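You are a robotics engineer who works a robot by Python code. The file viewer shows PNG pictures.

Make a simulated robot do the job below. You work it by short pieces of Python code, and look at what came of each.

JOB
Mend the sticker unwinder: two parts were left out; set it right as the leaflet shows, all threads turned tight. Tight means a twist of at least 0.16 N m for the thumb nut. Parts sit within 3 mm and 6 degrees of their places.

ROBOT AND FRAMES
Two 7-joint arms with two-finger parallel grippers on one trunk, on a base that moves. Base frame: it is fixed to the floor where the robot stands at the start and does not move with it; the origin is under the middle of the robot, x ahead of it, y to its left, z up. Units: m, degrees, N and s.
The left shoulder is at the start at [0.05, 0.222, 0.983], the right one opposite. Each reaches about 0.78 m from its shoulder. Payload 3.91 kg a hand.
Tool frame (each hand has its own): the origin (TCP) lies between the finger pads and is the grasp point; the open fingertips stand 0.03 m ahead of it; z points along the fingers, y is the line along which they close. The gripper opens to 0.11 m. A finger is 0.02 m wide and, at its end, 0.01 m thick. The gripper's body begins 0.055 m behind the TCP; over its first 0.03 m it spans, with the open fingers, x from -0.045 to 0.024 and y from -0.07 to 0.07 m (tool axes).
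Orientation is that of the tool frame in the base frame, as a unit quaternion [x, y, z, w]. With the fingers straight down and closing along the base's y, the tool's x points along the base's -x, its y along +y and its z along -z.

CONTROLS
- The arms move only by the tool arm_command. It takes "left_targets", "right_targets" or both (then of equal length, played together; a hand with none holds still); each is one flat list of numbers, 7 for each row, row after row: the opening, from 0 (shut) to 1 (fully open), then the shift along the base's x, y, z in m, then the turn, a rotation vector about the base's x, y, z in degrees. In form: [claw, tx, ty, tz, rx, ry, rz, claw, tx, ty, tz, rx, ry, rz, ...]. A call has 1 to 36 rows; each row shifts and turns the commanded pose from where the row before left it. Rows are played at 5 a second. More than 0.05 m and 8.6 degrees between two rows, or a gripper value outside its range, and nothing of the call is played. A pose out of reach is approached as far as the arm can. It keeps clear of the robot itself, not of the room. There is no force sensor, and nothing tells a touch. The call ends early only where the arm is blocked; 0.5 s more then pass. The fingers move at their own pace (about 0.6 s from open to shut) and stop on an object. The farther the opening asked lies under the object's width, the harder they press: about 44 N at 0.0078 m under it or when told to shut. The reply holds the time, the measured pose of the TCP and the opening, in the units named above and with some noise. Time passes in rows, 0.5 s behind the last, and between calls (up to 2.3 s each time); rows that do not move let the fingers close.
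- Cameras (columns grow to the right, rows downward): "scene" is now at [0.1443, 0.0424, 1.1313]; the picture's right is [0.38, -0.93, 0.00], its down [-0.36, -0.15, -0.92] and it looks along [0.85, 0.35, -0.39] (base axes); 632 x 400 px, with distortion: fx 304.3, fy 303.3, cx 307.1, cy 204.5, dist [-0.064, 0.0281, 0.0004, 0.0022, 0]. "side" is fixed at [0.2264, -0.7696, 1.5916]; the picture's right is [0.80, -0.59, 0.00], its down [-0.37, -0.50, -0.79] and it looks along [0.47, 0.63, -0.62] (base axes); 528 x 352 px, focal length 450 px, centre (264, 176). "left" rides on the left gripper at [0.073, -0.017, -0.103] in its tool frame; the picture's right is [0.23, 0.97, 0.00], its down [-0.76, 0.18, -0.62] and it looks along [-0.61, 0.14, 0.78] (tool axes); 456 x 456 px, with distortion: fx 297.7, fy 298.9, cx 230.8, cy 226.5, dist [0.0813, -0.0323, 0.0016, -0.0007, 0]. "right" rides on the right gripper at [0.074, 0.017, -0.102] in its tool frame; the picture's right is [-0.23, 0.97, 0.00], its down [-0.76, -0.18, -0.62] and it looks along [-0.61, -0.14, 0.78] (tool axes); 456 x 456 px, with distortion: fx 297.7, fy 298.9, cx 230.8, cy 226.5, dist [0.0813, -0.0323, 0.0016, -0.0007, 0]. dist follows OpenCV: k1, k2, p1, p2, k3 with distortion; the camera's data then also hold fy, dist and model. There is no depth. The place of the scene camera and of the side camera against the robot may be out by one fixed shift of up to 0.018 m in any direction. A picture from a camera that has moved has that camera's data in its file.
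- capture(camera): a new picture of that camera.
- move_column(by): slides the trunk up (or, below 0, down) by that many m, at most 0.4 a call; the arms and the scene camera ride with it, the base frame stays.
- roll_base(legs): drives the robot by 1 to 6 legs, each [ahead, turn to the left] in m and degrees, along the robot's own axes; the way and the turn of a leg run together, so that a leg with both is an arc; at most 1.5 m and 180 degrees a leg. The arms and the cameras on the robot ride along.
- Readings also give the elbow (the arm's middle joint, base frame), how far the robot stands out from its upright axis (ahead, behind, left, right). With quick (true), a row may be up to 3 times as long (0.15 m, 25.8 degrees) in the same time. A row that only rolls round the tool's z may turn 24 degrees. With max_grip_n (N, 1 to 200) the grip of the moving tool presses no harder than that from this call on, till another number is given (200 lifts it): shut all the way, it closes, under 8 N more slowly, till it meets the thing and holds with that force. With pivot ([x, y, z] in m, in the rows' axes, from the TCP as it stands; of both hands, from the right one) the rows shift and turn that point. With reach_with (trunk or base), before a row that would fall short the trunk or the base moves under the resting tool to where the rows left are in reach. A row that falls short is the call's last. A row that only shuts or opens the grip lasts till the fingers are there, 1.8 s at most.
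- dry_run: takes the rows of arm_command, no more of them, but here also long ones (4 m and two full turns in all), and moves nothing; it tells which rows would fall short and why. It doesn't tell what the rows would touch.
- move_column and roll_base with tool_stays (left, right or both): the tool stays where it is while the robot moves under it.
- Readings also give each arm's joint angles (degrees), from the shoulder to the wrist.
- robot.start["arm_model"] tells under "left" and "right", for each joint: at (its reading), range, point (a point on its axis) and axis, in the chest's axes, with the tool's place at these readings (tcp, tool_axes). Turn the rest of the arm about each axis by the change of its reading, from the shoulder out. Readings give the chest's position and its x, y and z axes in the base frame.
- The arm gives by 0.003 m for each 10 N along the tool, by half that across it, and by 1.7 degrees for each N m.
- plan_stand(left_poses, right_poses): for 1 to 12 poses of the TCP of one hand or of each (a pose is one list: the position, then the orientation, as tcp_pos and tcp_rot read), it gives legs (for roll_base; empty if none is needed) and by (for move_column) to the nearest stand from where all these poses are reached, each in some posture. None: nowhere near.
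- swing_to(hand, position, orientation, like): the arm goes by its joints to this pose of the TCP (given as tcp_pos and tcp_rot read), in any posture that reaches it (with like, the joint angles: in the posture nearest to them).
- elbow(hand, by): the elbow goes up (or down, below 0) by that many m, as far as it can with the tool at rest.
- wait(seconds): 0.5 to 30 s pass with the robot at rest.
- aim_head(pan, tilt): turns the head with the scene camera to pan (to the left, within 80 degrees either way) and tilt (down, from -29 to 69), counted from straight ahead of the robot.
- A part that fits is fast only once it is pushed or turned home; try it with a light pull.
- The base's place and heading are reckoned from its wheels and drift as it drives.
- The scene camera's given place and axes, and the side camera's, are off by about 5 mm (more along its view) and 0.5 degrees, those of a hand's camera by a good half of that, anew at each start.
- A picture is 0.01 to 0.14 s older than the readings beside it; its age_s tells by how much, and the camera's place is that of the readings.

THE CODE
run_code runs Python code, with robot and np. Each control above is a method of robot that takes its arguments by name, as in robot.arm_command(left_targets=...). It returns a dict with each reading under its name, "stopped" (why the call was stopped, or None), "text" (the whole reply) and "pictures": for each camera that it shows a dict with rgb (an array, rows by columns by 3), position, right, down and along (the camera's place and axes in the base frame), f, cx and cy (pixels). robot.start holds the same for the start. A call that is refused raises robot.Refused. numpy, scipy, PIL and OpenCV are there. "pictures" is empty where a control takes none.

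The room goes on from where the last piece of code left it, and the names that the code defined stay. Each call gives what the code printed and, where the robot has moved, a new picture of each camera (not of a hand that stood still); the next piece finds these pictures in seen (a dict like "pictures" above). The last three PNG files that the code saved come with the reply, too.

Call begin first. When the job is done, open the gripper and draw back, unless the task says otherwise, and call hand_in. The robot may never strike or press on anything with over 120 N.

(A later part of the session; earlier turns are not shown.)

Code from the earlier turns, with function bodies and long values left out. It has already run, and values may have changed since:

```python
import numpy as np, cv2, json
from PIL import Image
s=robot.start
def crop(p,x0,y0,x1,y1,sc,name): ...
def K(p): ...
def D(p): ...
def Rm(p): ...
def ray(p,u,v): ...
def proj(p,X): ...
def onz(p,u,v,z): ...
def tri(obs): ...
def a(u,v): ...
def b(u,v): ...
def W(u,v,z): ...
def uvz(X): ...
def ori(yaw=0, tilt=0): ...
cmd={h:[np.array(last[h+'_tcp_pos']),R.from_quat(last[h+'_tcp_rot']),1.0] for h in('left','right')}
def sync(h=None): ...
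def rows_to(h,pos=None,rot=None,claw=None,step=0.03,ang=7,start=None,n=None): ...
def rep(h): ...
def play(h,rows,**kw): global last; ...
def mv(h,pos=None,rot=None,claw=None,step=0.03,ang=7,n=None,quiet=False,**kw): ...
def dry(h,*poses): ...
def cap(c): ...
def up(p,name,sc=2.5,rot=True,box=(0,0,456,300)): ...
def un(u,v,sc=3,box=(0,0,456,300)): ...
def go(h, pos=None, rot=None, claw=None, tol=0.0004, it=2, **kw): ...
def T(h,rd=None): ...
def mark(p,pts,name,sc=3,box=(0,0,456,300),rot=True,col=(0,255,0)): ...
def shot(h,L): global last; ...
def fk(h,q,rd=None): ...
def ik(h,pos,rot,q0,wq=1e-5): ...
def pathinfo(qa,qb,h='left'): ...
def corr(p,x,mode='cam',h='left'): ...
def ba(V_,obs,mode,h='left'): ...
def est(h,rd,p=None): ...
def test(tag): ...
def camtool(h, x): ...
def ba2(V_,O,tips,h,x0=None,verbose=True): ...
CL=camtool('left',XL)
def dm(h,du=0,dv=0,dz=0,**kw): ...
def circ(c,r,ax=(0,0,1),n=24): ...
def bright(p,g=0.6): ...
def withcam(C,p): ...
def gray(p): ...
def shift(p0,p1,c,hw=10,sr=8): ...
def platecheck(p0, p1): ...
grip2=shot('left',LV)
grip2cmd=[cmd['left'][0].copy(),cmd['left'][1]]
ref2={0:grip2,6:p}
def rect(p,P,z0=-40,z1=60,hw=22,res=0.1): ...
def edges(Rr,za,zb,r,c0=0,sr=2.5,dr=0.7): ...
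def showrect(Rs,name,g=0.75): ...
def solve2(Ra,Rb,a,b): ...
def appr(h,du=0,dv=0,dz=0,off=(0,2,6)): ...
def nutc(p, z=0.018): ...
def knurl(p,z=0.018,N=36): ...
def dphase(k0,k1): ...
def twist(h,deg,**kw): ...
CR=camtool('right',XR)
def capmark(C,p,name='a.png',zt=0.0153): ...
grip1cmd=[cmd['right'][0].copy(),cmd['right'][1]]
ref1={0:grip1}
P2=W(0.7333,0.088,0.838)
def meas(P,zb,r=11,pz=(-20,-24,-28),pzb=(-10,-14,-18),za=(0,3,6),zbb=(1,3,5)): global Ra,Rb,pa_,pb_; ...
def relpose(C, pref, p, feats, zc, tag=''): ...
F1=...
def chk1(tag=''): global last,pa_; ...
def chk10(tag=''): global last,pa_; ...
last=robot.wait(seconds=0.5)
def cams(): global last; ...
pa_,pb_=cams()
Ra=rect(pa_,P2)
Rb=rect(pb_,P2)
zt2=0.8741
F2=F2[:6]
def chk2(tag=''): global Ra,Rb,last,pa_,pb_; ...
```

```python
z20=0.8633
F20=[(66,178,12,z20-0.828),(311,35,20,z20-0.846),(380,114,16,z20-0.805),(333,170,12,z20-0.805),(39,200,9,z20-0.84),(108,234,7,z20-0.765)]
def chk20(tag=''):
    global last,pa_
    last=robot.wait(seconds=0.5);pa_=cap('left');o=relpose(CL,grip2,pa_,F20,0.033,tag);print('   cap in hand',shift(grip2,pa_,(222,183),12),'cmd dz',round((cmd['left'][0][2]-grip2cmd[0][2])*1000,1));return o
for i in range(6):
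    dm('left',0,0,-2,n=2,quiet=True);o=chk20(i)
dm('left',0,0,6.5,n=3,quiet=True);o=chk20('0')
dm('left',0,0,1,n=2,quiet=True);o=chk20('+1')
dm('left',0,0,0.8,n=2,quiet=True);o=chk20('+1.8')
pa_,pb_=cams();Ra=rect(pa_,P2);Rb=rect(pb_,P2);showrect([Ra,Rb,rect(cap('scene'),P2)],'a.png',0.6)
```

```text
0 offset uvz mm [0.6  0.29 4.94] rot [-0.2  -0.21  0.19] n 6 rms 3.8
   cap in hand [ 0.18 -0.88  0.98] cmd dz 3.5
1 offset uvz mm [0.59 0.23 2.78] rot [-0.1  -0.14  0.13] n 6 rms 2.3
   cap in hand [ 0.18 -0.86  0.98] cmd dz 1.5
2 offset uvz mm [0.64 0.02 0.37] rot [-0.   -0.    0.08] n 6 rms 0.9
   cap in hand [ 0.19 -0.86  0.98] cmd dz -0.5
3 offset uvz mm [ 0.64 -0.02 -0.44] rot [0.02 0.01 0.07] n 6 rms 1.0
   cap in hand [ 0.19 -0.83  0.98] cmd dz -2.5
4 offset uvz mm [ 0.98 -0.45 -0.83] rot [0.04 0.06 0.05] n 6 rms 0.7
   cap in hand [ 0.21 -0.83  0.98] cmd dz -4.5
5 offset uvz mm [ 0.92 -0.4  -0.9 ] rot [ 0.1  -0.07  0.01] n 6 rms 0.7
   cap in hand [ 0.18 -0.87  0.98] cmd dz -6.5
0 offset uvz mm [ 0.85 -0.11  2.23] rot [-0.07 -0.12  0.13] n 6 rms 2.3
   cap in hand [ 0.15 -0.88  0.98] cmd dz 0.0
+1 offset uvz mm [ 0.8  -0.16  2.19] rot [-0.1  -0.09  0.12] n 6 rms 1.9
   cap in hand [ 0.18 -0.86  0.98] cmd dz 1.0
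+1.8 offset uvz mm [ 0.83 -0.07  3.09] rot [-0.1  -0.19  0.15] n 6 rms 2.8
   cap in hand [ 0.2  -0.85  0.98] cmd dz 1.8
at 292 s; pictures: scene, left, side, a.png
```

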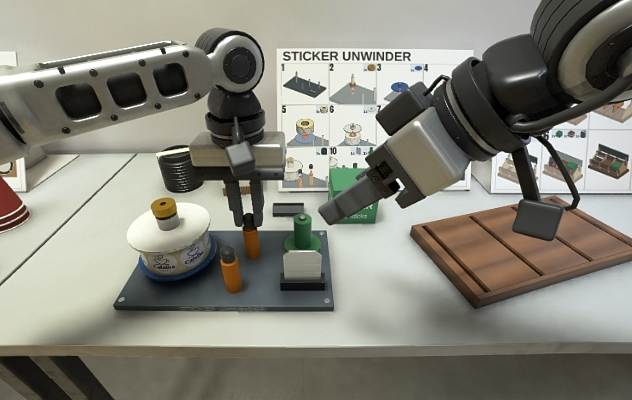

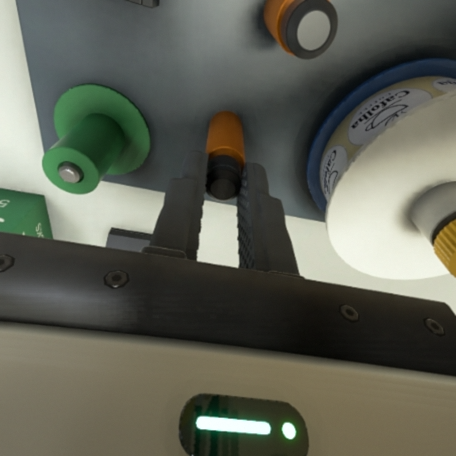

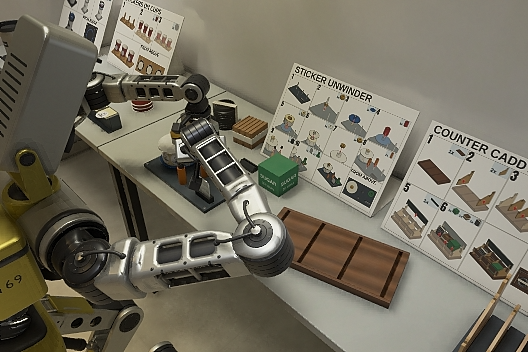

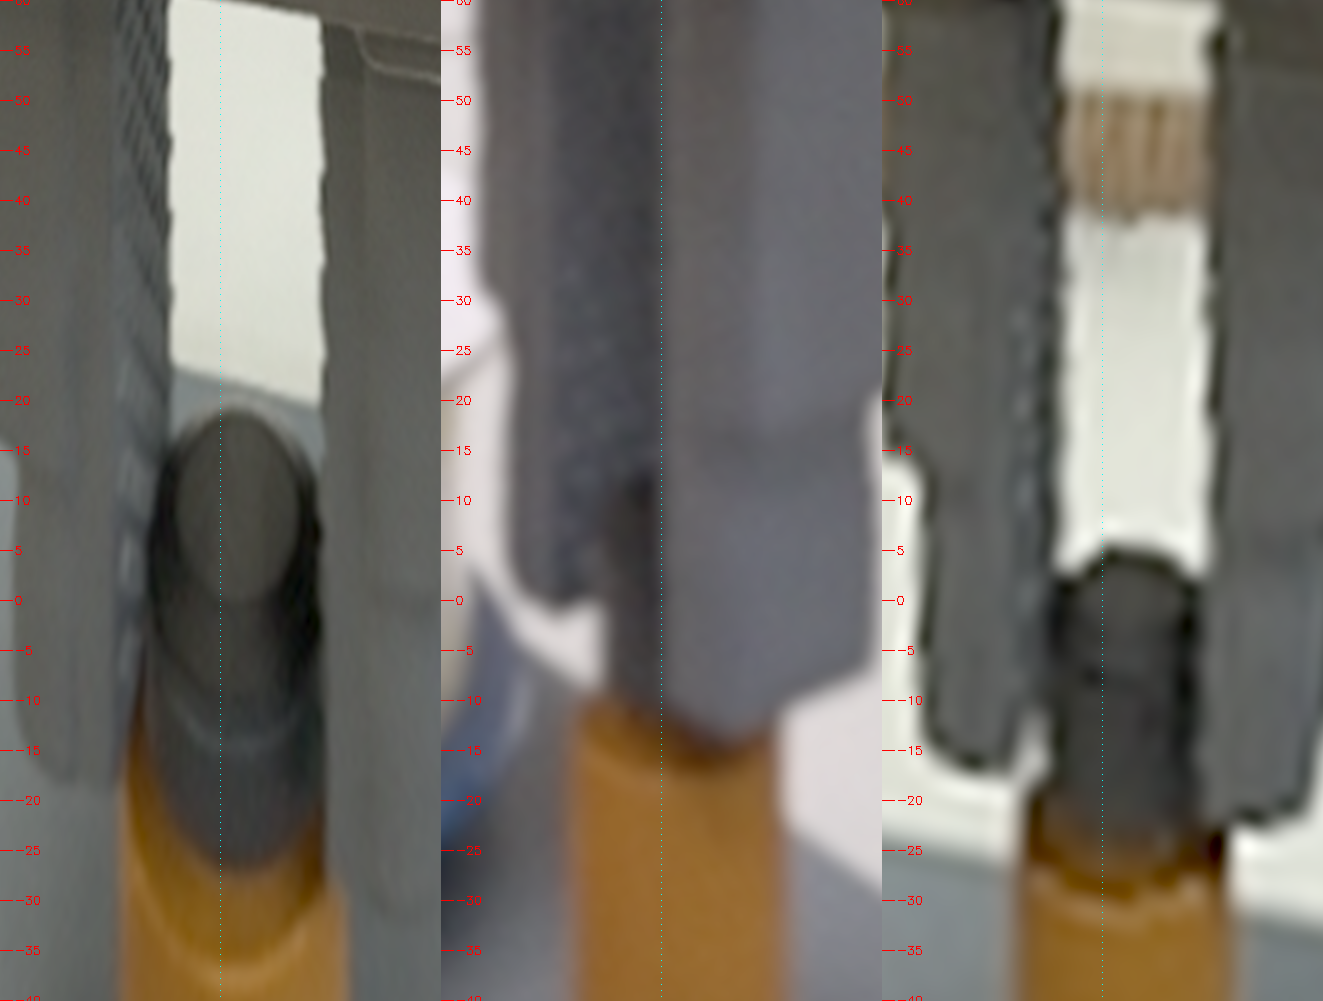

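```python
def toz(dz,n=3): dm('left',0,0,dz-(cmd['left'][0][2]-grip2cmd[0][2])*1000,n=n,quiet=True)
dm('left',-0.3,0,0,quiet=True)
toz(-4);o=chk20('push');toz(-8.5);o=chk20('push')
toz(-5);o=chk20()
for dz in(-3.5,-2.7,-2,-1.3,-0.6,0.1,0.8,1.5,2.2):
    toz(dz,2);o=chk20(dz)
    if o[2]>1.2: break
```

```text
push offset uvz mm [ 0.1   0.04 -0.49] rot [ 0.19 -0.08 -0.03] n 6 rms 1.5
   cap in hand [ 0.15 -0.88  0.98] cmd dz -4.0
push offset uvz mm [ 0.32 -0.08 -0.56] rot [ 0.21 -0.06  0.05] n 6 rms 1.7
   cap in hand [ 0.16 -0.87  0.98] cmd dz -8.5
 offset uvz mm [ 0.62 -0.09 -0.29] rot [ 0.08 -0.04  0.02] n 6 rms 0.5
   cap in hand [ 0.15 -0.84  0.98] cmd dz -5.0
-3.5 offset uvz mm [ 0.61 -0.11 -0.24] rot [ 0.11 -0.11  0.01] n 6 rms 0.7
   cap in hand [ 0.18 -0.87  0.98] cmd dz -3.5
-2.7 offset uvz mm [ 0.63 -0.06 -0.35] rot [ 0.03 -0.02  0.05] n 6 rms 0.4
   cap in hand [ 0.19 -0.87  0.98] cmd dz -2.7
-2 offset uvz mm [ 0.61 -0.11 -0.28] rot [0.02 0.02 0.06] n 6 rms 0.9
   cap in hand [ 0.16 -0.84  0.98] cmd dz -2.0
-1.3 offset uvz mm [ 0.61 -0.1  -0.29] rot [0.01 0.04 0.08] n 6 rms 0.9
   cap in hand [ 0.17 -0.85  0.98] cmd dz -1.3
-0.6 offset uvz mm [ 0.62 -0.08 -0.29] rot [ 0.06 -0.05  0.02] n 6 rms 0.5
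   cap in hand [ 0.14 -0.85  0.98] cmd dz -0.6
0.1 offset uvz mm [ 0.62 -0.08 -0.29] rot [ 0.06 -0.04  0.03] n 6 rms 0.5
   cap in hand [ 0.15 -0.82  0.98] cmd dz 0.1
0.8 offset uvz mm [ 0.62 -0.1  -0.31] rot [0.02 0.07 0.09] n 6 rms 0.9
   cap in hand [ 0.16 -0.83  0.98] cmd dz 0.8
1.5 offset uvz mm [ 0.35 -0.04  3.29] rot [-0.08 -0.21  0.12] n 6 rms 2.7
   cap in hand [ 0.21 -0.79  0.98] cmd dz 1.5
at 305 s; pictures: scene, side
```

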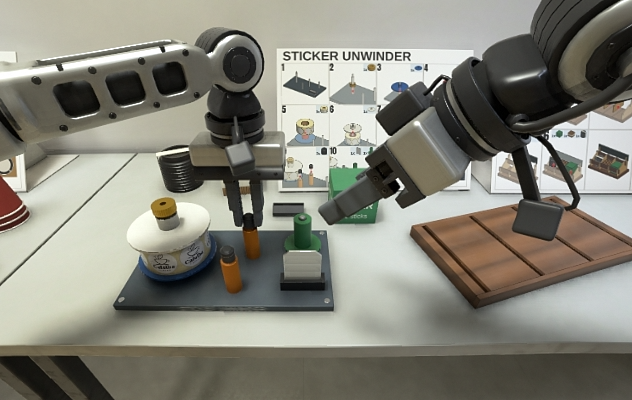

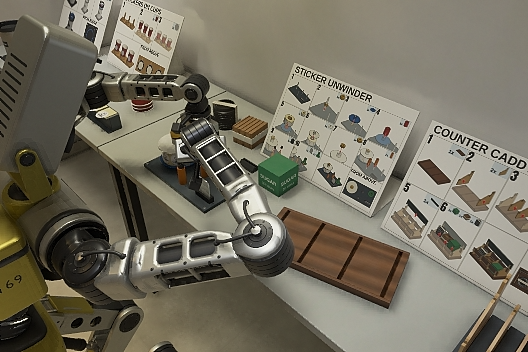

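```python
toz(-4);o=chk20('push');toz(-9);o=chk20('push')
toz(-5);o=chk20()
for dz in(-3.5,-2.7,-2,-1.3,-0.6):
    toz(dz,2);o=chk20(dz)
ok=o[2]<0.2
if ok:
    toz(-3.0);o=chk20('rel')
    mv('left',claw=0.27,n=1);last=robot.wait(seconds=0.5)
    p=cap('left');capmark(CL,p,'a.png')
    dm('left',0,0,60,step=0.01)
print(ok)
```

```text
push offset uvz mm [ 0.47 -0.36 -0.65] rot [0.09 0.04 0.02] n 6 rms 0.6
   cap in hand [ 0.19 -0.84  0.98] cmd dz -4.0
push offset uvz mm [ 0.6  -0.51 -0.82] rot [ 0.11 -0.09  0.01] n 6 rms 1.0
   cap in hand [ 0.17 -0.9   0.98] cmd dz -9.0
 offset uvz mm [ 0.54 -0.11 -0.64] rot [ 0.16 -0.02  0.07] n 6 rms 1.3
   cap in hand [ 0.16 -0.84  0.98] cmd dz -5.0
-3.5 offset uvz mm [0.19 0.05 0.24] rot [ 0.05 -0.05  0.01] n 6 rms 0.4
   cap in hand [ 0.19 -0.83  0.98] cmd dz -3.5
-2.7 offset uvz mm [0.22 0.05 1.21] rot [-0.01 -0.08  0.08] n 6 rms 0.9
   cap in hand [ 0.17 -0.9   0.98] cmd dz -2.7
-2 offset uvz mm [0.22 0.02 1.31] rot [-0.02 -0.07  0.08] n 6 rms 1.0
   cap in hand [ 0.16 -0.86  0.98] cmd dz -2.0
-1.3 offset uvz mm [0.23 0.05 1.25] rot [-0.02 -0.08  0.08] n 6 rms 1.0
   cap in hand [ 0.17 -0.86  0.98] cmd dz -1.3
-0.6 offset uvz mm [0.29 0.07 2.01] rot [-0.05 -0.1   0.12] n 6 rms 1.6
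   cap in hand [ 0.17 -0.83  0.98] cmd dz -0.6
False
at 314 s; pictures: scene, side
```

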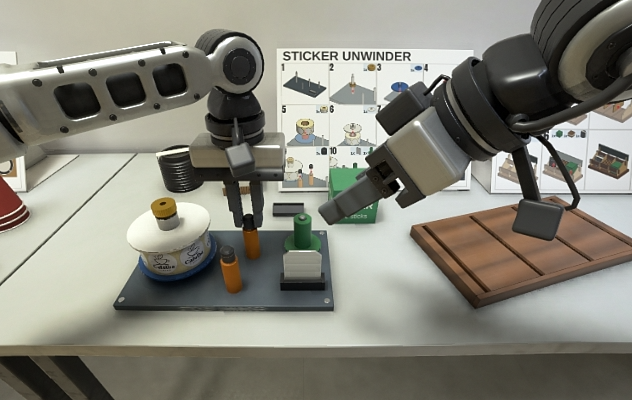

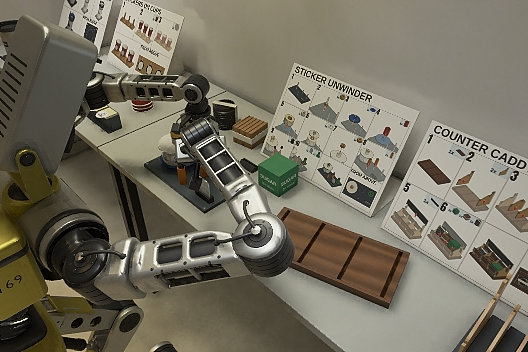

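```python
dm('left',0,0.3,0,quiet=True);o=chk20('free')
toz(-3);o=chk20('down');toz(-5.5);o=chk20('push');toz(-8);o=chk20('push');rep('left')
for dz in(-6.5,-5,-4,-3.2,-2.4,-1.7):
    toz(dz,2);o=chk20(dz)
    if o[2]>0.3: break
```

```text
free offset uvz mm [0.71 0.42 1.81] rot [ 0.08 -0.08  0.15] n 6 rms 1.7
   cap in hand [ 0.19 -0.87  0.98] cmd dz -0.6
down offset uvz mm [ 0.67  0.3  -0.33] rot [0.06 0.11 0.03] n 6 rms 0.9
   cap in hand [ 0.19 -0.85  0.98] cmd dz -3.0
push offset uvz mm [ 0.63  0.39 -0.52] rot [0.23 0.02 0.04] n 6 rms 1.9
   cap in hand [ 0.14 -0.86  0.98] cmd dz -5.5
push offset uvz mm [ 0.63  0.32 -0.63] rot [ 0.24 -0.11  0.06] n 6 rms 1.9
   cap in hand [ 0.15 -0.85  0.98] cmd dz -8.0
left t 319.4 uvz [0.7341 0.0894 0.8615] err mm [0.3 0.2 5. ] rot err [-0.2  -0.47  0.32] w 0.0171 stop None J [99.0, 23.0, -90.5, 79.6, 97.5, -94.0, 57.1]
-6.5 offset uvz mm [ 0.35  0.28 -0.6 ] rot [ 0.22 -0.12 -0.04] n 6 rms 1.6
   cap in hand [ 0.18 -0.85  0.98] cmd dz -6.5
-5 offset uvz mm [ 0.47  0.22 -0.5 ] rot [0.09 0.05 0.03] n 6 rms 1.4
   cap in hand [ 0.14 -0.82  0.98] cmd dz -5.0
-4 offset uvz mm [ 0.43  0.33 -0.43] rot [ 0.14 -0.02  0.11] n 6 rms 1.8
   cap in hand [ 0.17 -0.83  0.98] cmd dz -4.0
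-3.2 offset uvz mm [ 0.5   0.33 -0.58] rot [0.11 0.04 0.03] n 6 rms 1.0
   cap in hand [ 0.17 -0.83  0.98] cmd dz -3.2
-2.4 offset uvz mm [ 0.97  0.22 -0.56] rot [-0.01  0.06  0.1 ] n 6 rms 0.9
   cap in hand [ 0.15 -0.85  0.98] cmd dz -2.4
-1.7 offset uvz mm [0.76 0.31 0.98] rot [-0.03 -0.    0.08] n 6 rms 1.2
   cap in hand [ 0.17 -0.86  0.98] cmd dz -1.7
at 326 s; pictures: scene, side
```

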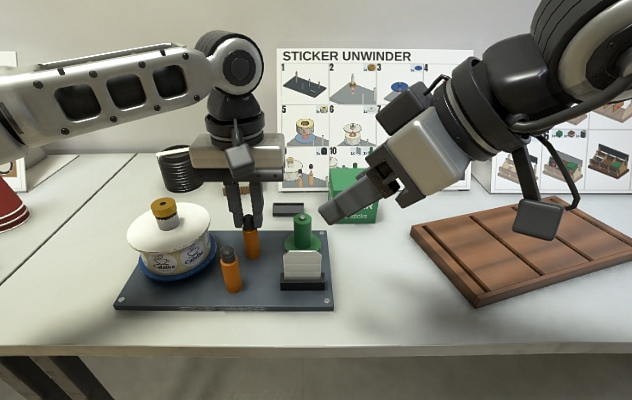

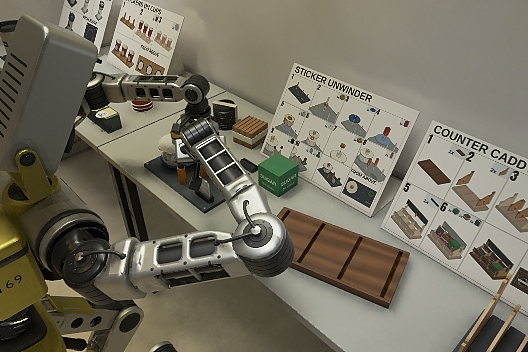

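```python
dm('left',0,-0.2,0,quiet=True)
toz(-6);o=chk20('push');toz(-9);o=chk20('push');toz(-12);o=chk20('push');rep('left')
for dz in(-9,-6.5,-5,-4,-3.2,-2.4,-1.7,-1.0):
    toz(dz,2);o=chk20(dz)
    if o[2]>0.3: break
```

```text
push offset uvz mm [ 0.7   0.31 -0.54] rot [ 0.15 -0.05  0.1 ] n 6 rms 1.7
   cap in hand [ 0.18 -0.84  0.98] cmd dz -6.0
push offset uvz mm [ 0.7   0.27 -0.65] rot [ 0.28 -0.15  0.07] n 6 rms 2.0
   cap in hand [ 0.16 -0.89  0.98] cmd dz -9.0
push offset uvz mm [ 0.7   0.19 -0.6 ] rot [ 0.36 -0.19  0.03] n 6 rms 2.8
   cap in hand [ 0.18 -0.86  0.98] cmd dz -12.0
left t 329.8 uvz [0.7342 0.0885 0.8624] err mm [ 0.4 -0.5  9.9] rot err [-0.31 -0.48  0.32] w 0.0171 stop None J [98.7, 23.1, -90.2, 79.7, 97.1, -94.1, 57.1]
-9 offset uvz mm [ 0.45  0.15 -0.61] rot [ 0.2  -0.21 -0.04] n 6 rms 1.6
   cap in hand [ 0.18 -0.82  0.98] cmd dz -9.0
-6.5 offset uvz mm [ 0.43  0.11 -0.56] rot [ 0.09 -0.07  0.03] n 6 rms 1.4
   cap in hand [ 0.15 -0.87  0.98] cmd dz -6.5
-5 offset uvz mm [ 0.57  0.21 -0.66] rot [ 0.14 -0.03 -0.01] n 6 rms 1.1
   cap in hand [ 0.14 -0.84  0.98] cmd dz -5.0
-4 offset uvz mm [ 0.48  0.37 -0.3 ] rot [0.14 0.01 0.13] n 6 rms 2.1
   cap in hand [ 0.19 -0.79  0.98] cmd dz -4.0
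-3.2 offset uvz mm [0.44 0.38 0.02] rot [0.14 0.06 0.12] n 6 rms 2.0
   cap in hand [ 0.18 -0.83  0.98] cmd dz -3.2
-2.4 offset uvz mm [0.48 0.41 0.13] rot [0.14 0.04 0.12] n 6 rms 1.3
   cap in hand [ 0.16 -0.79  0.98] cmd dz -2.4
-1.7 offset uvz mm [0.49 0.44 0.46] rot [0.11 0.03 0.12] n 6 rms 1.6
   cap in hand [ 0.16 -0.82  0.98] cmd dz -1.7
at 337 s; pictures: scene, side
```

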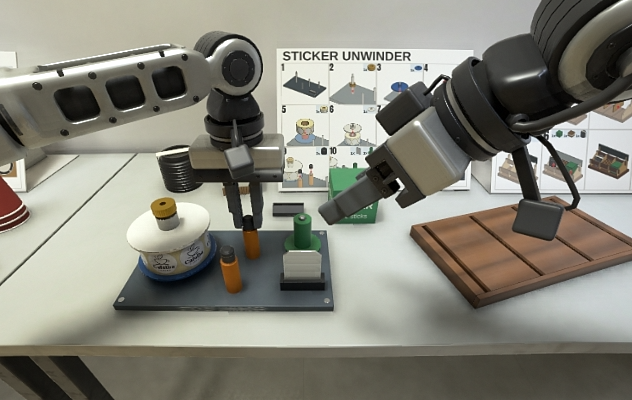

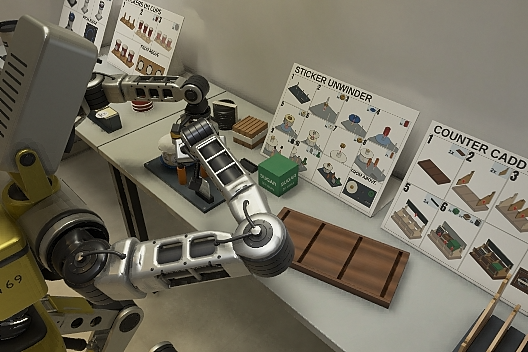

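```python
NOM=np.array([0.62,-0.09,-0.29])
toz(6,4);last=robot.wait(seconds=1.5);o=relpose(CL,ref2[10],cap('left'),F2,0.033,'up')
dm('left',0.1,-0.35,0,quiet=True)
toz(0,3);o=chk20('free')
dm('left',0.5*(NOM[0]-o[0]),0.5*(NOM[1]-o[1]),0,quiet=True)
toz(-5);o=chk20('push');toz(-9);o=chk20('push');last=robot.wait(seconds=2);o=chk20('held')
for dz in(-6.5,-5,-4,-3.2,-2.4,-1.7,-1.0):
    toz(dz,2);o=chk20(dz)
    if o[2]>0.1: break
```

```text
up offset uvz mm [-0.46 -0.19 -2.23] rot [0.31 0.11 0.02] n 6 rms 2.1
free offset uvz mm [0.63 0.43 2.52] rot [-0.06 -0.14  0.12] n 6 rms 1.9
   cap in hand [ 0.18 -0.81  0.98] cmd dz 0.0
push offset uvz mm [ 0.56  0.33 -0.61] rot [ 0.24 -0.01  0.08] n 6 rms 2.0
   cap in hand [ 0.15 -0.81  0.98] cmd dz -5.0
push offset uvz mm [ 0.61  0.15 -0.55] rot [ 0.29 -0.14  0.05] n 6 rms 1.8
   cap in hand [ 0.2  -0.79  0.98] cmd dz -9.0
held offset uvz mm [ 0.61  0.16 -0.55] rot [ 0.29 -0.15  0.04] n 6 rms 1.9
   cap in hand [ 0.22 -0.77  0.98] cmd dz -9.0
-6.5 offset uvz mm [ 0.61  0.13 -0.53] rot [ 0.26 -0.1   0.05] n 6 rms 1.6
   cap in hand [ 0.23 -0.79  0.98] cmd dz -6.5
-5 offset uvz mm [ 0.64  0.01 -0.4 ] rot [ 0.2  -0.16 -0.02] n 6 rms 1.4
   cap in hand [ 0.25 -0.73  0.98] cmd dz -5.0
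-4 offset uvz mm [ 0.62 -0.11 -0.31] rot [ 0.12 -0.03  0.01] n 6 rms 0.7
   cap in hand [ 0.19 -0.72  0.98] cmd dz -4.0
-3.2 offset uvz mm [ 0.61 -0.13 -0.27] rot [ 0.15 -0.    0.08] n 6 rms 1.1
   cap in hand [ 0.17 -0.78  0.98] cmd dz -3.2
-2.4 offset uvz mm [ 0.61 -0.1  -0.26] rot [0.19 0.05 0.05] n 6 rms 0.9
   cap in hand [ 0.17 -0.77  0.98] cmd dz -2.4
-1.7 offset uvz mm [ 0.63 -0.09 -0.36] rot [0.08 0.03 0.04] n 6 rms 0.5
   cap in hand [ 0.18 -0.75  0.98] cmd dz -1.7
-1.0 offset uvz mm [ 0.61 -0.14 -0.26] rot [0.08 0.05 0.05] n 6 rms 1.0
   cap in hand [ 0.19 -0.69  0.98] cmd dz -1.0
at 355 s; pictures: scene, side
```

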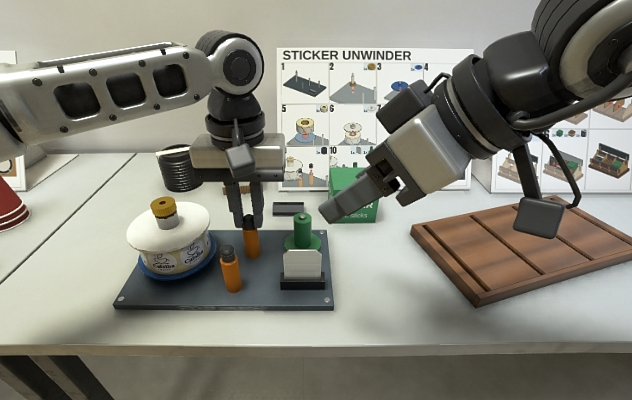

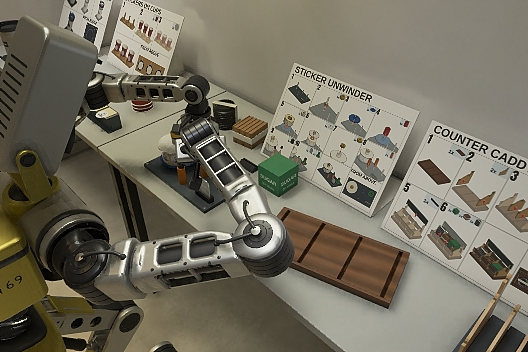

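```python
toz(-3.3,3);o=chk20('rel')
mv('left',claw=0.27,n=1);last=robot.wait(seconds=0.5)
p=cap('left');capmark(CL,p,'a.png');o=relpose(CL,grip2,p,F20,0.033,'open')
dm('left',0,0,70,step=0.01)
mv('left',W(0.66,0.25,0.99),ori(-40,30))
p=cap('right');up(bright(p,0.8),'b.png',6,box=(130,10,350,170))
```

```text
rel offset uvz mm [ 0.61 -0.12 -0.27] rot [ 0.13 -0.1   0.  ] n 6 rms 0.6
   cap in hand [ 0.23 -0.69  0.97] cmd dz -3.3
left t 356.5 uvz [0.7308 0.0882 0.863 ] err mm [-3.1 -0.2  1.8] rot err [-0.08 -0.46  0.44] w 0.03 stop None J [99.8, 23.0, -91.2, 79.8, 98.2, -93.8, 57.4]
open offset uvz mm [-0.37 -0.05 -0.17] rot [ 0.2  -0.04 -0.04] n 6 rms 1.3
left t 358.8 uvz [0.7325 0.0888 0.9325] err mm [-1.4  0.4  1.3] rot err [-0.21 -0.36  0.32] w 0.03 stop None J [105.6, 21.0, -87.0, 74.5, 101.8, -101.6, 55.4]
left t 360.9 uvz [0.6595 0.2493 0.99  ] err mm [-0.5 -0.7  0. ] rot err [ 0.02 -0.16  0.22] w 0.03 stop None J [103.9, 68.1, -71.5, 111.8, 103.3, -86.8, 8.1]
at 361 s; pictures: scene, left, side, a.png, b.png
```

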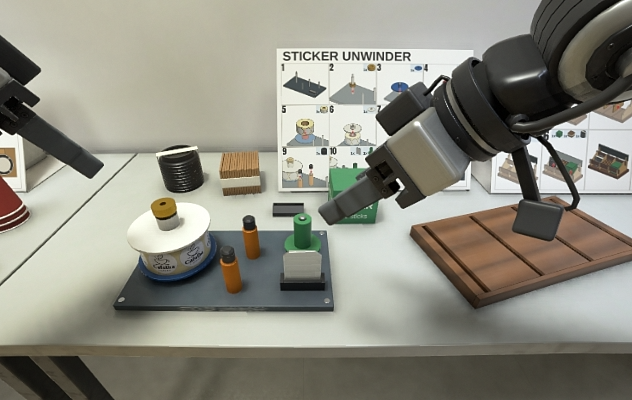

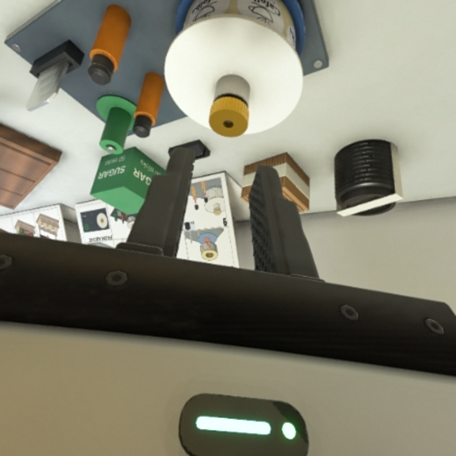

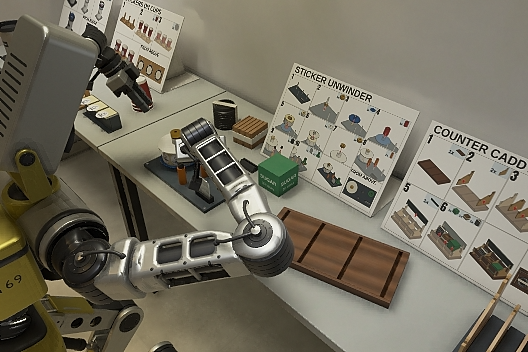

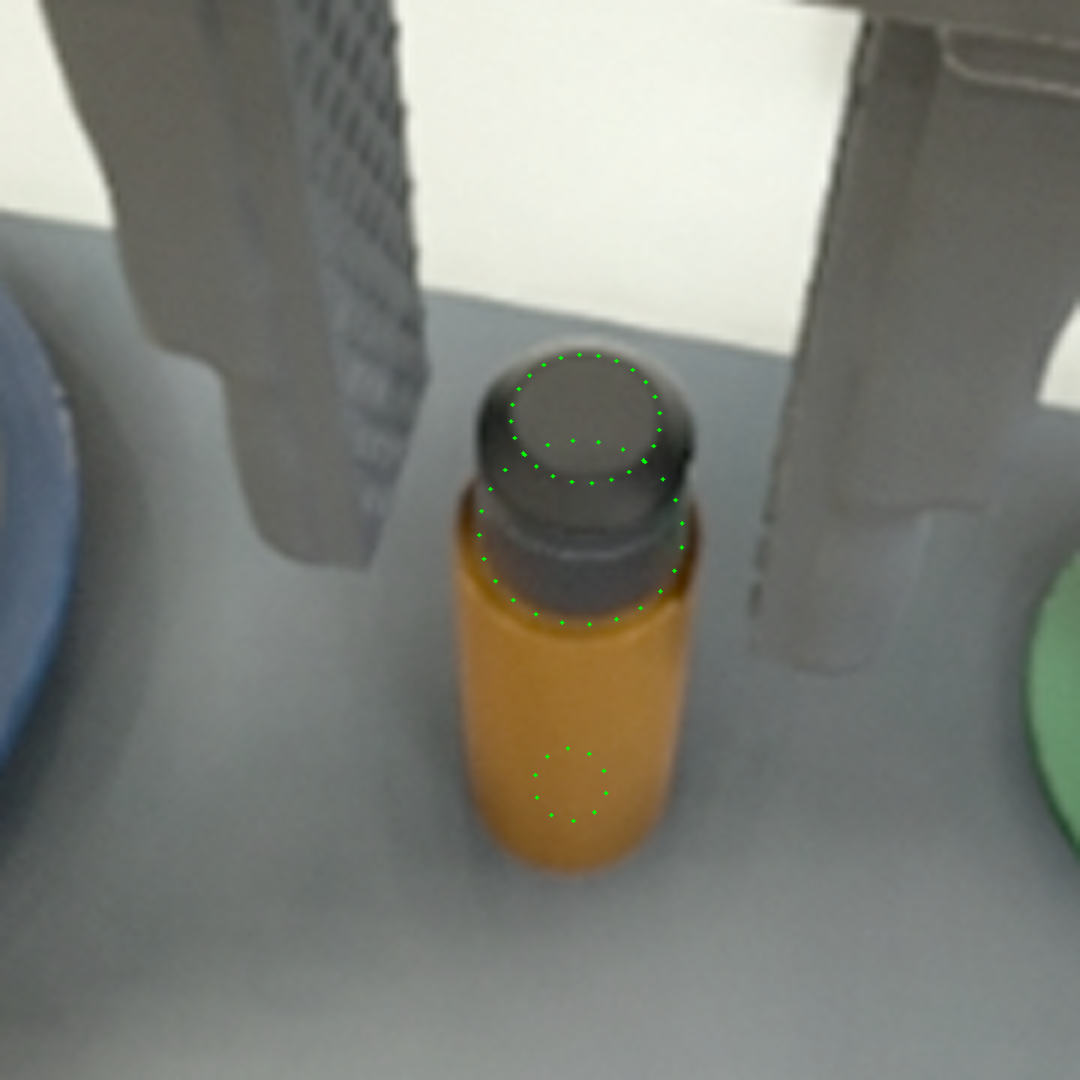

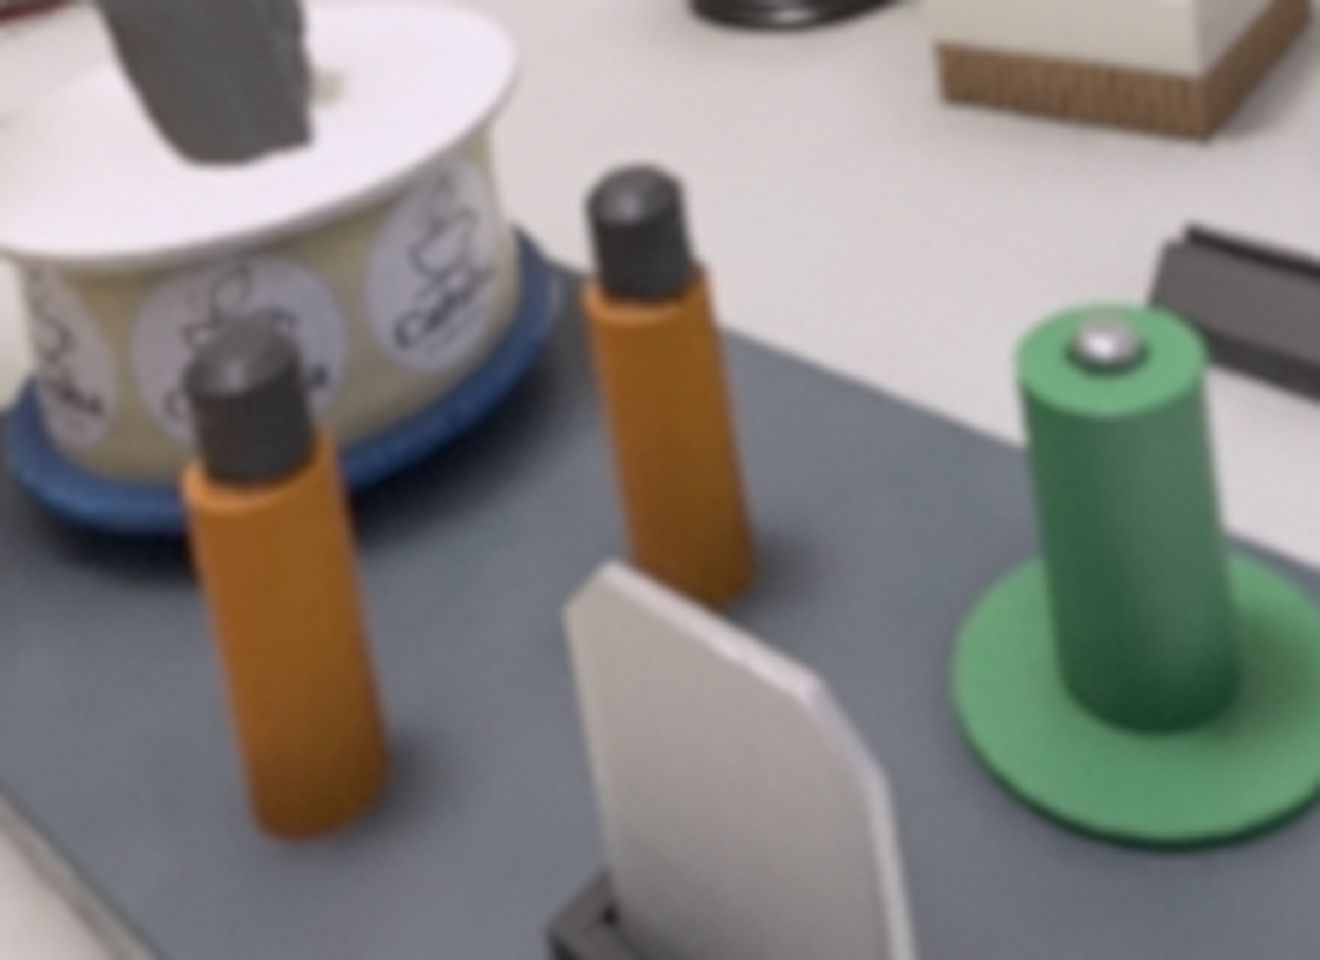

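```python
mv('right',W(0.667,0.06,0.96),ori(0,0),claw=0.27)
mv('right',grip1cmd[0]+W(0,0,0.04),grip1cmd[1],step=0.015)
mv('right',grip1cmd[0]+W(0,0,0.008),grip1cmd[1],step=0.008)
last=robot.wait(seconds=0.5);o=relpose(CR,ref1[10],cap('right'),F1,0.033,'above')
dm('right',-0.8*o[0],-0.8*o[1],-(o[2]+9.8),n=3,quiet=True);o=chk10('at cap')
for i in range(3):
    if abs(o[0])<0.6 and abs(o[1])<0.45 and abs(o[2])<1.5: break
    dm('right',-0.7*o[0],-0.7*o[1],-0.5*o[2],n=1,quiet=True);o=chk10('adj')
capmark(CR,pa_,'a.png')
```

```text
right t 363.4 uvz [0.6667 0.0594 0.9619] err mm [-0.3 -0.6  1.9] rot err [-0.23 -0.02  0.21] w 0.0299 stop None J [117.6, -0.6, -95.7, 67.8, -62.4, 95.3, -111.9]
right t 364.8 uvz [0.663  0.1079 0.9034] err mm [-2.7  1.4  1.1] rot err [-0.22 -0.13  0.21] w 0.0299 stop None J [112.3, -9.1, -99.2, 63.6, -64.8, 89.1, -109.5]
right t 366.0 uvz [0.6649 0.1068 0.8716] err mm [-0.9  0.2  1.3] rot err [-0.22 -0.13  0.21] w 0.0299 stop None J [109.4, -8.6, -101.1, 66.2, -66.9, 85.7, -108.3]
above offset uvz mm [-2.81  1.77 -2.82] rot [-0.12 -0.22 -0.37] n 6 rms 1.8
at cap offset uvz mm [0.54 0.92 0.75] rot [-0.14 -0.14 -0.33] n 6 rms 1.0
   cap in hand [-2.33 -0.98  0.86] cmd dz 1.0
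adj offset uvz mm [0.55 1.1  0.74] rot [-0.03 -0.28 -0.29] n 6 rms 0.9
   cap in hand [-2.27 -1.19  0.87] cmd dz 0.6
adj offset uvz mm [ 1.   -0.39  0.77] rot [-0.06 -0.25 -0.25] n 6 rms 1.0
   cap in hand [ 0.27 -2.69  0.88] cmd dz 0.3
adj offset uvz mm [-0.04 -0.45 -0.39] rot [-0.03 -0.34 -0.27] n 6 rms 1.2
   cap in hand [ 1.15 -0.14  0.85] cmd dz -0.1
at 371 s; pictures: scene, right, side, a.png
```

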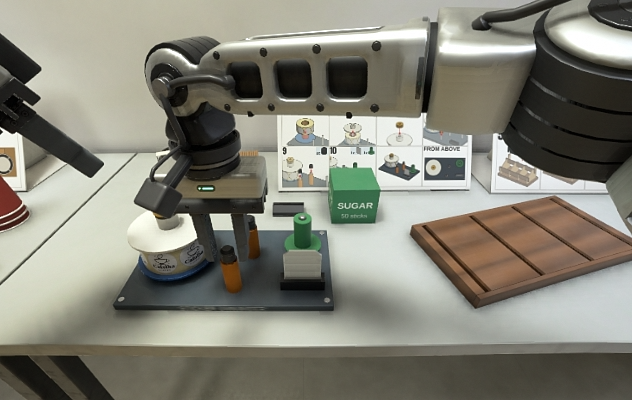

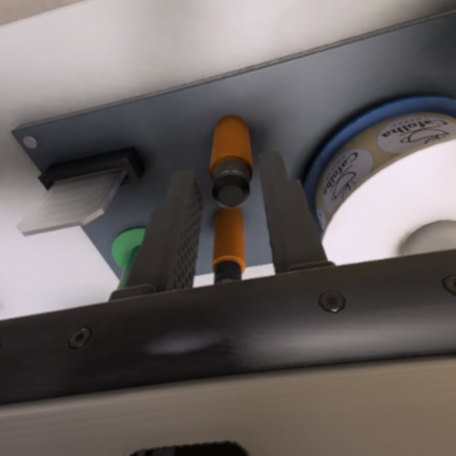

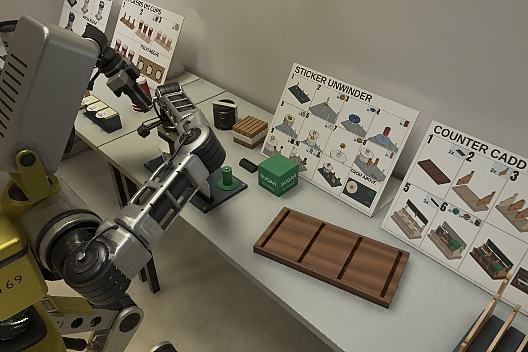

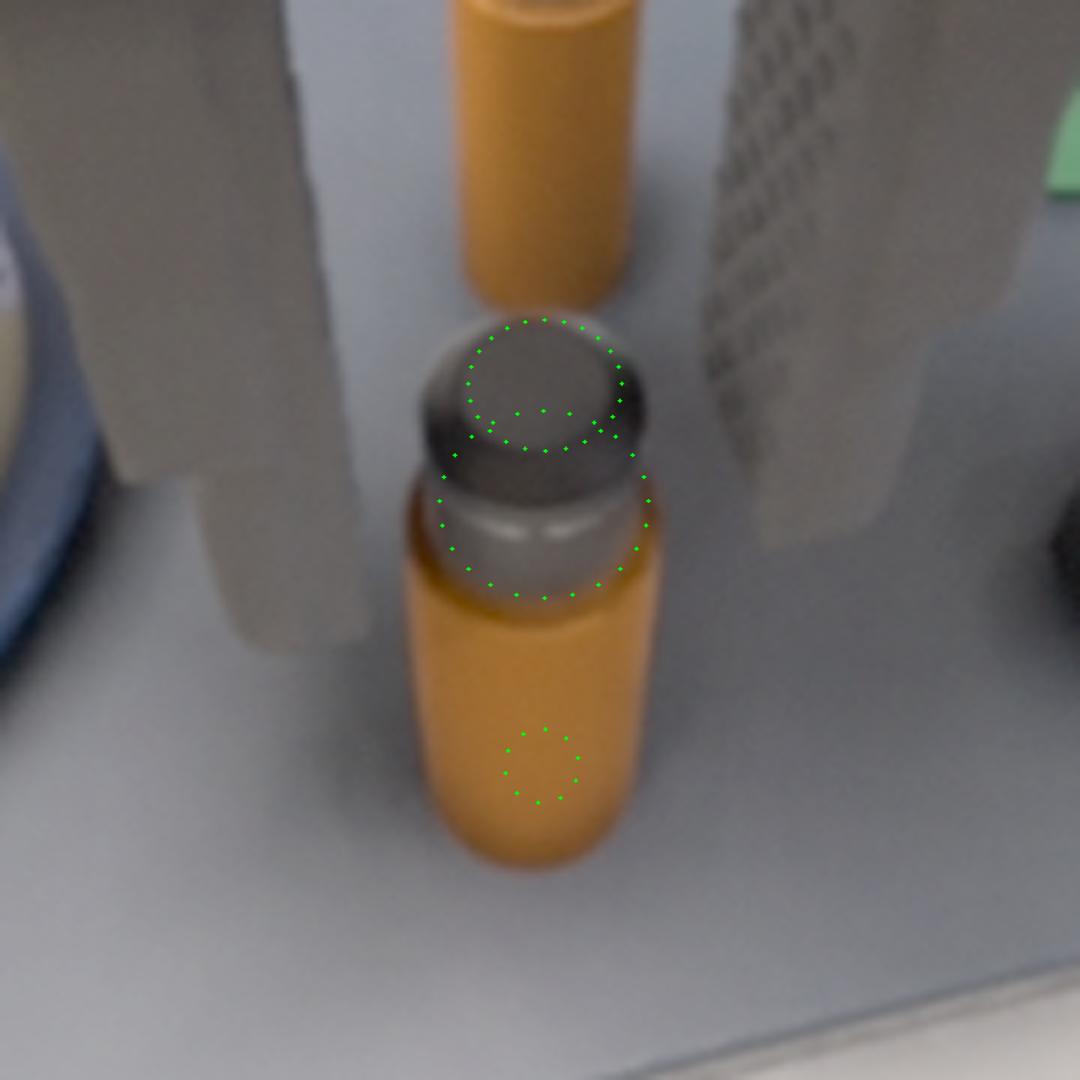

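```python
mv('right',claw=0.0,n=1,max_grip_n=20,quiet=True);o0=chk10('grip')
for i in range(3):
    dm('right',0,0,0.7,n=2,quiet=True);o=chk10('pull')
held=o[2]-o0[2]<0.3
print('held',held)
if held:
    dm('right',0,0,-2.3,n=3,quiet=True);o=chk10('unload')
    mv('right',claw=0.27,n=1);o=chk10('open')
    dm('right',0,0,70,step=0.01)
```

```text
grip offset uvz mm [-0.16  0.01 -0.27] rot [-0.26 -0.39 -0.33] n 6 rms 1.5
   cap in hand [0.06 0.19 0.98] cmd dz -0.1
pull offset uvz mm [-0.16  0.03 -0.28] rot [-0.25 -0.39 -0.33] n 6 rms 1.4
   cap in hand [0.06 0.19 0.98] cmd dz 0.6
pull offset uvz mm [-0.15  0.1  -0.27] rot [-0.29 -0.38 -0.3 ] n 6 rms 1.3
   cap in hand [0.04 0.19 0.98] cmd dz 1.3
pull offset uvz mm [-0.17  0.03 -0.26] rot [-0.22 -0.37 -0.35] n 6 rms 1.4
   cap in hand [0.08 0.17 0.98] cmd dz 2.0
held True
unload offset uvz mm [-0.16  0.05 -0.28] rot [-0.25 -0.38 -0.32] n 6 rms 1.4
   cap in hand [0.05 0.17 0.98] cmd dz -0.3
right t 377.2 uvz [0.6649 0.1042 0.864 ] err mm [-1.7  0.2  2. ] rot err [ 0.01 -0.11  0.21] w 0.0293 stop None J [108.7, -7.8, -101.5, 67.0, -67.6, 84.8, -108.3]
open offset uvz mm [-0.03 -1.04 -0.4 ] rot [-0.19 -0.36 -0.28] n 6 rms 1.4
   cap in hand [ 2.32 -0.67  0.87] cmd dz -0.3
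right t 379.5 uvz [0.6657 0.1036 0.9333] err mm [-0.9 -0.4  1.3] rot err [ 0.01 -0.11  0.21] w 0.0293 stop None J [114.4, -8.8, -96.6, 61.2, -64.1, 92.8, -110.9]
at 380 s; pictures: scene, right, side
```

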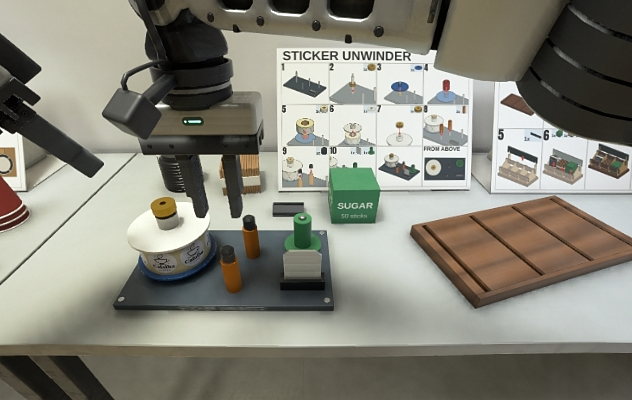

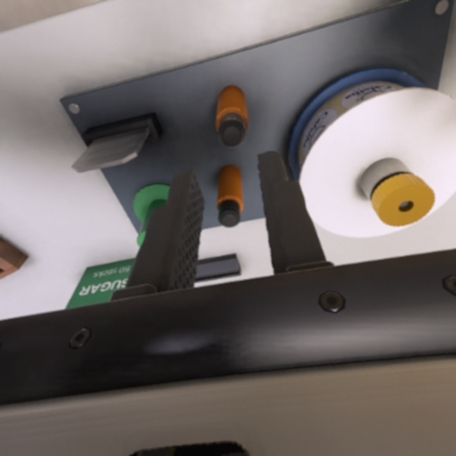

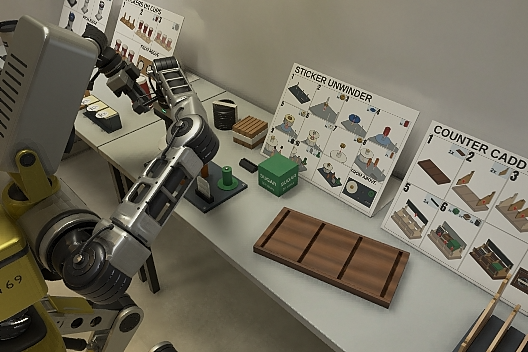

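```python
mv('right',W(0.64,-0.02,1.0),ori(10,10),claw=1.0)
mv('right',W(0.56,-0.30,1.06),ori(0,15))
mv('left',W(0.62,0.13,0.99),ori(0,22),claw=1.0)
p=shot('left',[]);up(bright(p,0.9),'a.png',3)
mv('left',W(0.54,0.42,1.08),ori(0,30))
last=robot.wait(seconds=2)
sdn=cap('side');scn=cap('scene')
A=np.asarray(s['pictures']['side']['rgb'],np.uint8);B=np.asarray(sdn['rgb'],np.uint8)
Image.fromarray(cv2.resize(np.hstack([A[40:,100:],B[40:,100:]]),None,fx=1.8,fy=1.8,interpolation=cv2.INTER_CUBIC)).save('b.png')
for n,c in [('sugar',(278,178)),('board',(384,300)),('divider',(500,300)),('lids',(224,112)),('sleeves',(250,130)),('leaflet',(360,190)),('blk',(248,165))]:
    print(n,shift(s['pictures']['side'],sdn,c,12))
crop(bright(scn,0.9),90,150,400,330,4,'c.png')
print(last['text'])
```

```text
right t 381.1 uvz [ 0.6394 -0.0166  1.    ] err mm [-0.6  3.4  0. ] rot err [-0.01 -0.22 -0.03] w 0.1092 stop None J [124.8, 17.7, -93.3, 92.8, -65.8, 91.5, -115.0]
right t 383.6 uvz [ 0.557  -0.2996  1.0615] err mm [-3.   0.4  1.5] rot err [ 0.05 -0.2  -0.06] w 0.1092 stop None J [138.5, 67.8, -89.3, 113.5, -64.4, 113.1, -128.9]
left t 385.2 uvz [0.6213 0.1293 0.99  ] err mm [ 1.3 -0.7  0. ] rot err [ 0.28 -0.53  0.64] w 0.1099 stop None J [115.5, 40.9, -80.0, 118.0, 97.5, -99.9, 78.4]
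left t 389.4 uvz [0.54   0.4218 1.0797] err mm [-0.   1.8 -0.3] rot err [-0.15 -0.23  0.45] w 0.1099 stop None J [132.9, 88.0, -75.3, 111.5, 101.1, -115.1, 26.4]
sugar [ 0.06 -0.04  0.77]
board [0.   0.02 1.  ]
divider [ 0.   -0.01  1.  ]
lids [-8. -5.  0.]
sleeves [ 0.09 -0.03  0.47]
leaflet [-0.    0.01  1.  ]
blk [7.4  5.5  0.26]
clock: 391.4
left_tcp_pos: [0.4786, 0.4903, 1.0798]
left_tcp_rot: [-0.068, 0.963, 0.018, 0.261]
left_width: 0.1099
left_joint angles: [132.9, 88.0, -75.2, 111.4, 101.1, -115.2, 26.5]
left_elbow: [0.2258, 0.5539, 1.0147]
right_tcp_pos: [0.5919, -0.2217, 1.0623]
right_tcp_rot: [-0.066, 0.989, 0.008, 0.131]
right_width: 0.1092
right_joint angles: [138.1, 68.3, -89.7, 114.6, -64.8, 112.5, -128.6]
right_elbow: [0.4288, -0.4383, 1.0859]
trunk travel left (down, up): [-0.232, 0.251]
robot x, y, heading: [0.2294, 0.0291, 7.7]
stands out: [0.355, 0.293, 0.577, 0.554]
chest position: [0.2286, 0.0296, 0.989]
chest axes: [[0.991, 0.134, 0.0], [-0.134, 0.991, 0.0], [0.0, 0.0, 1.0]]
head pan, tilt: [-0.1, 35.0]
at 391 s; pictures: scene, right, left, side, a.png, b.png, c.png
```

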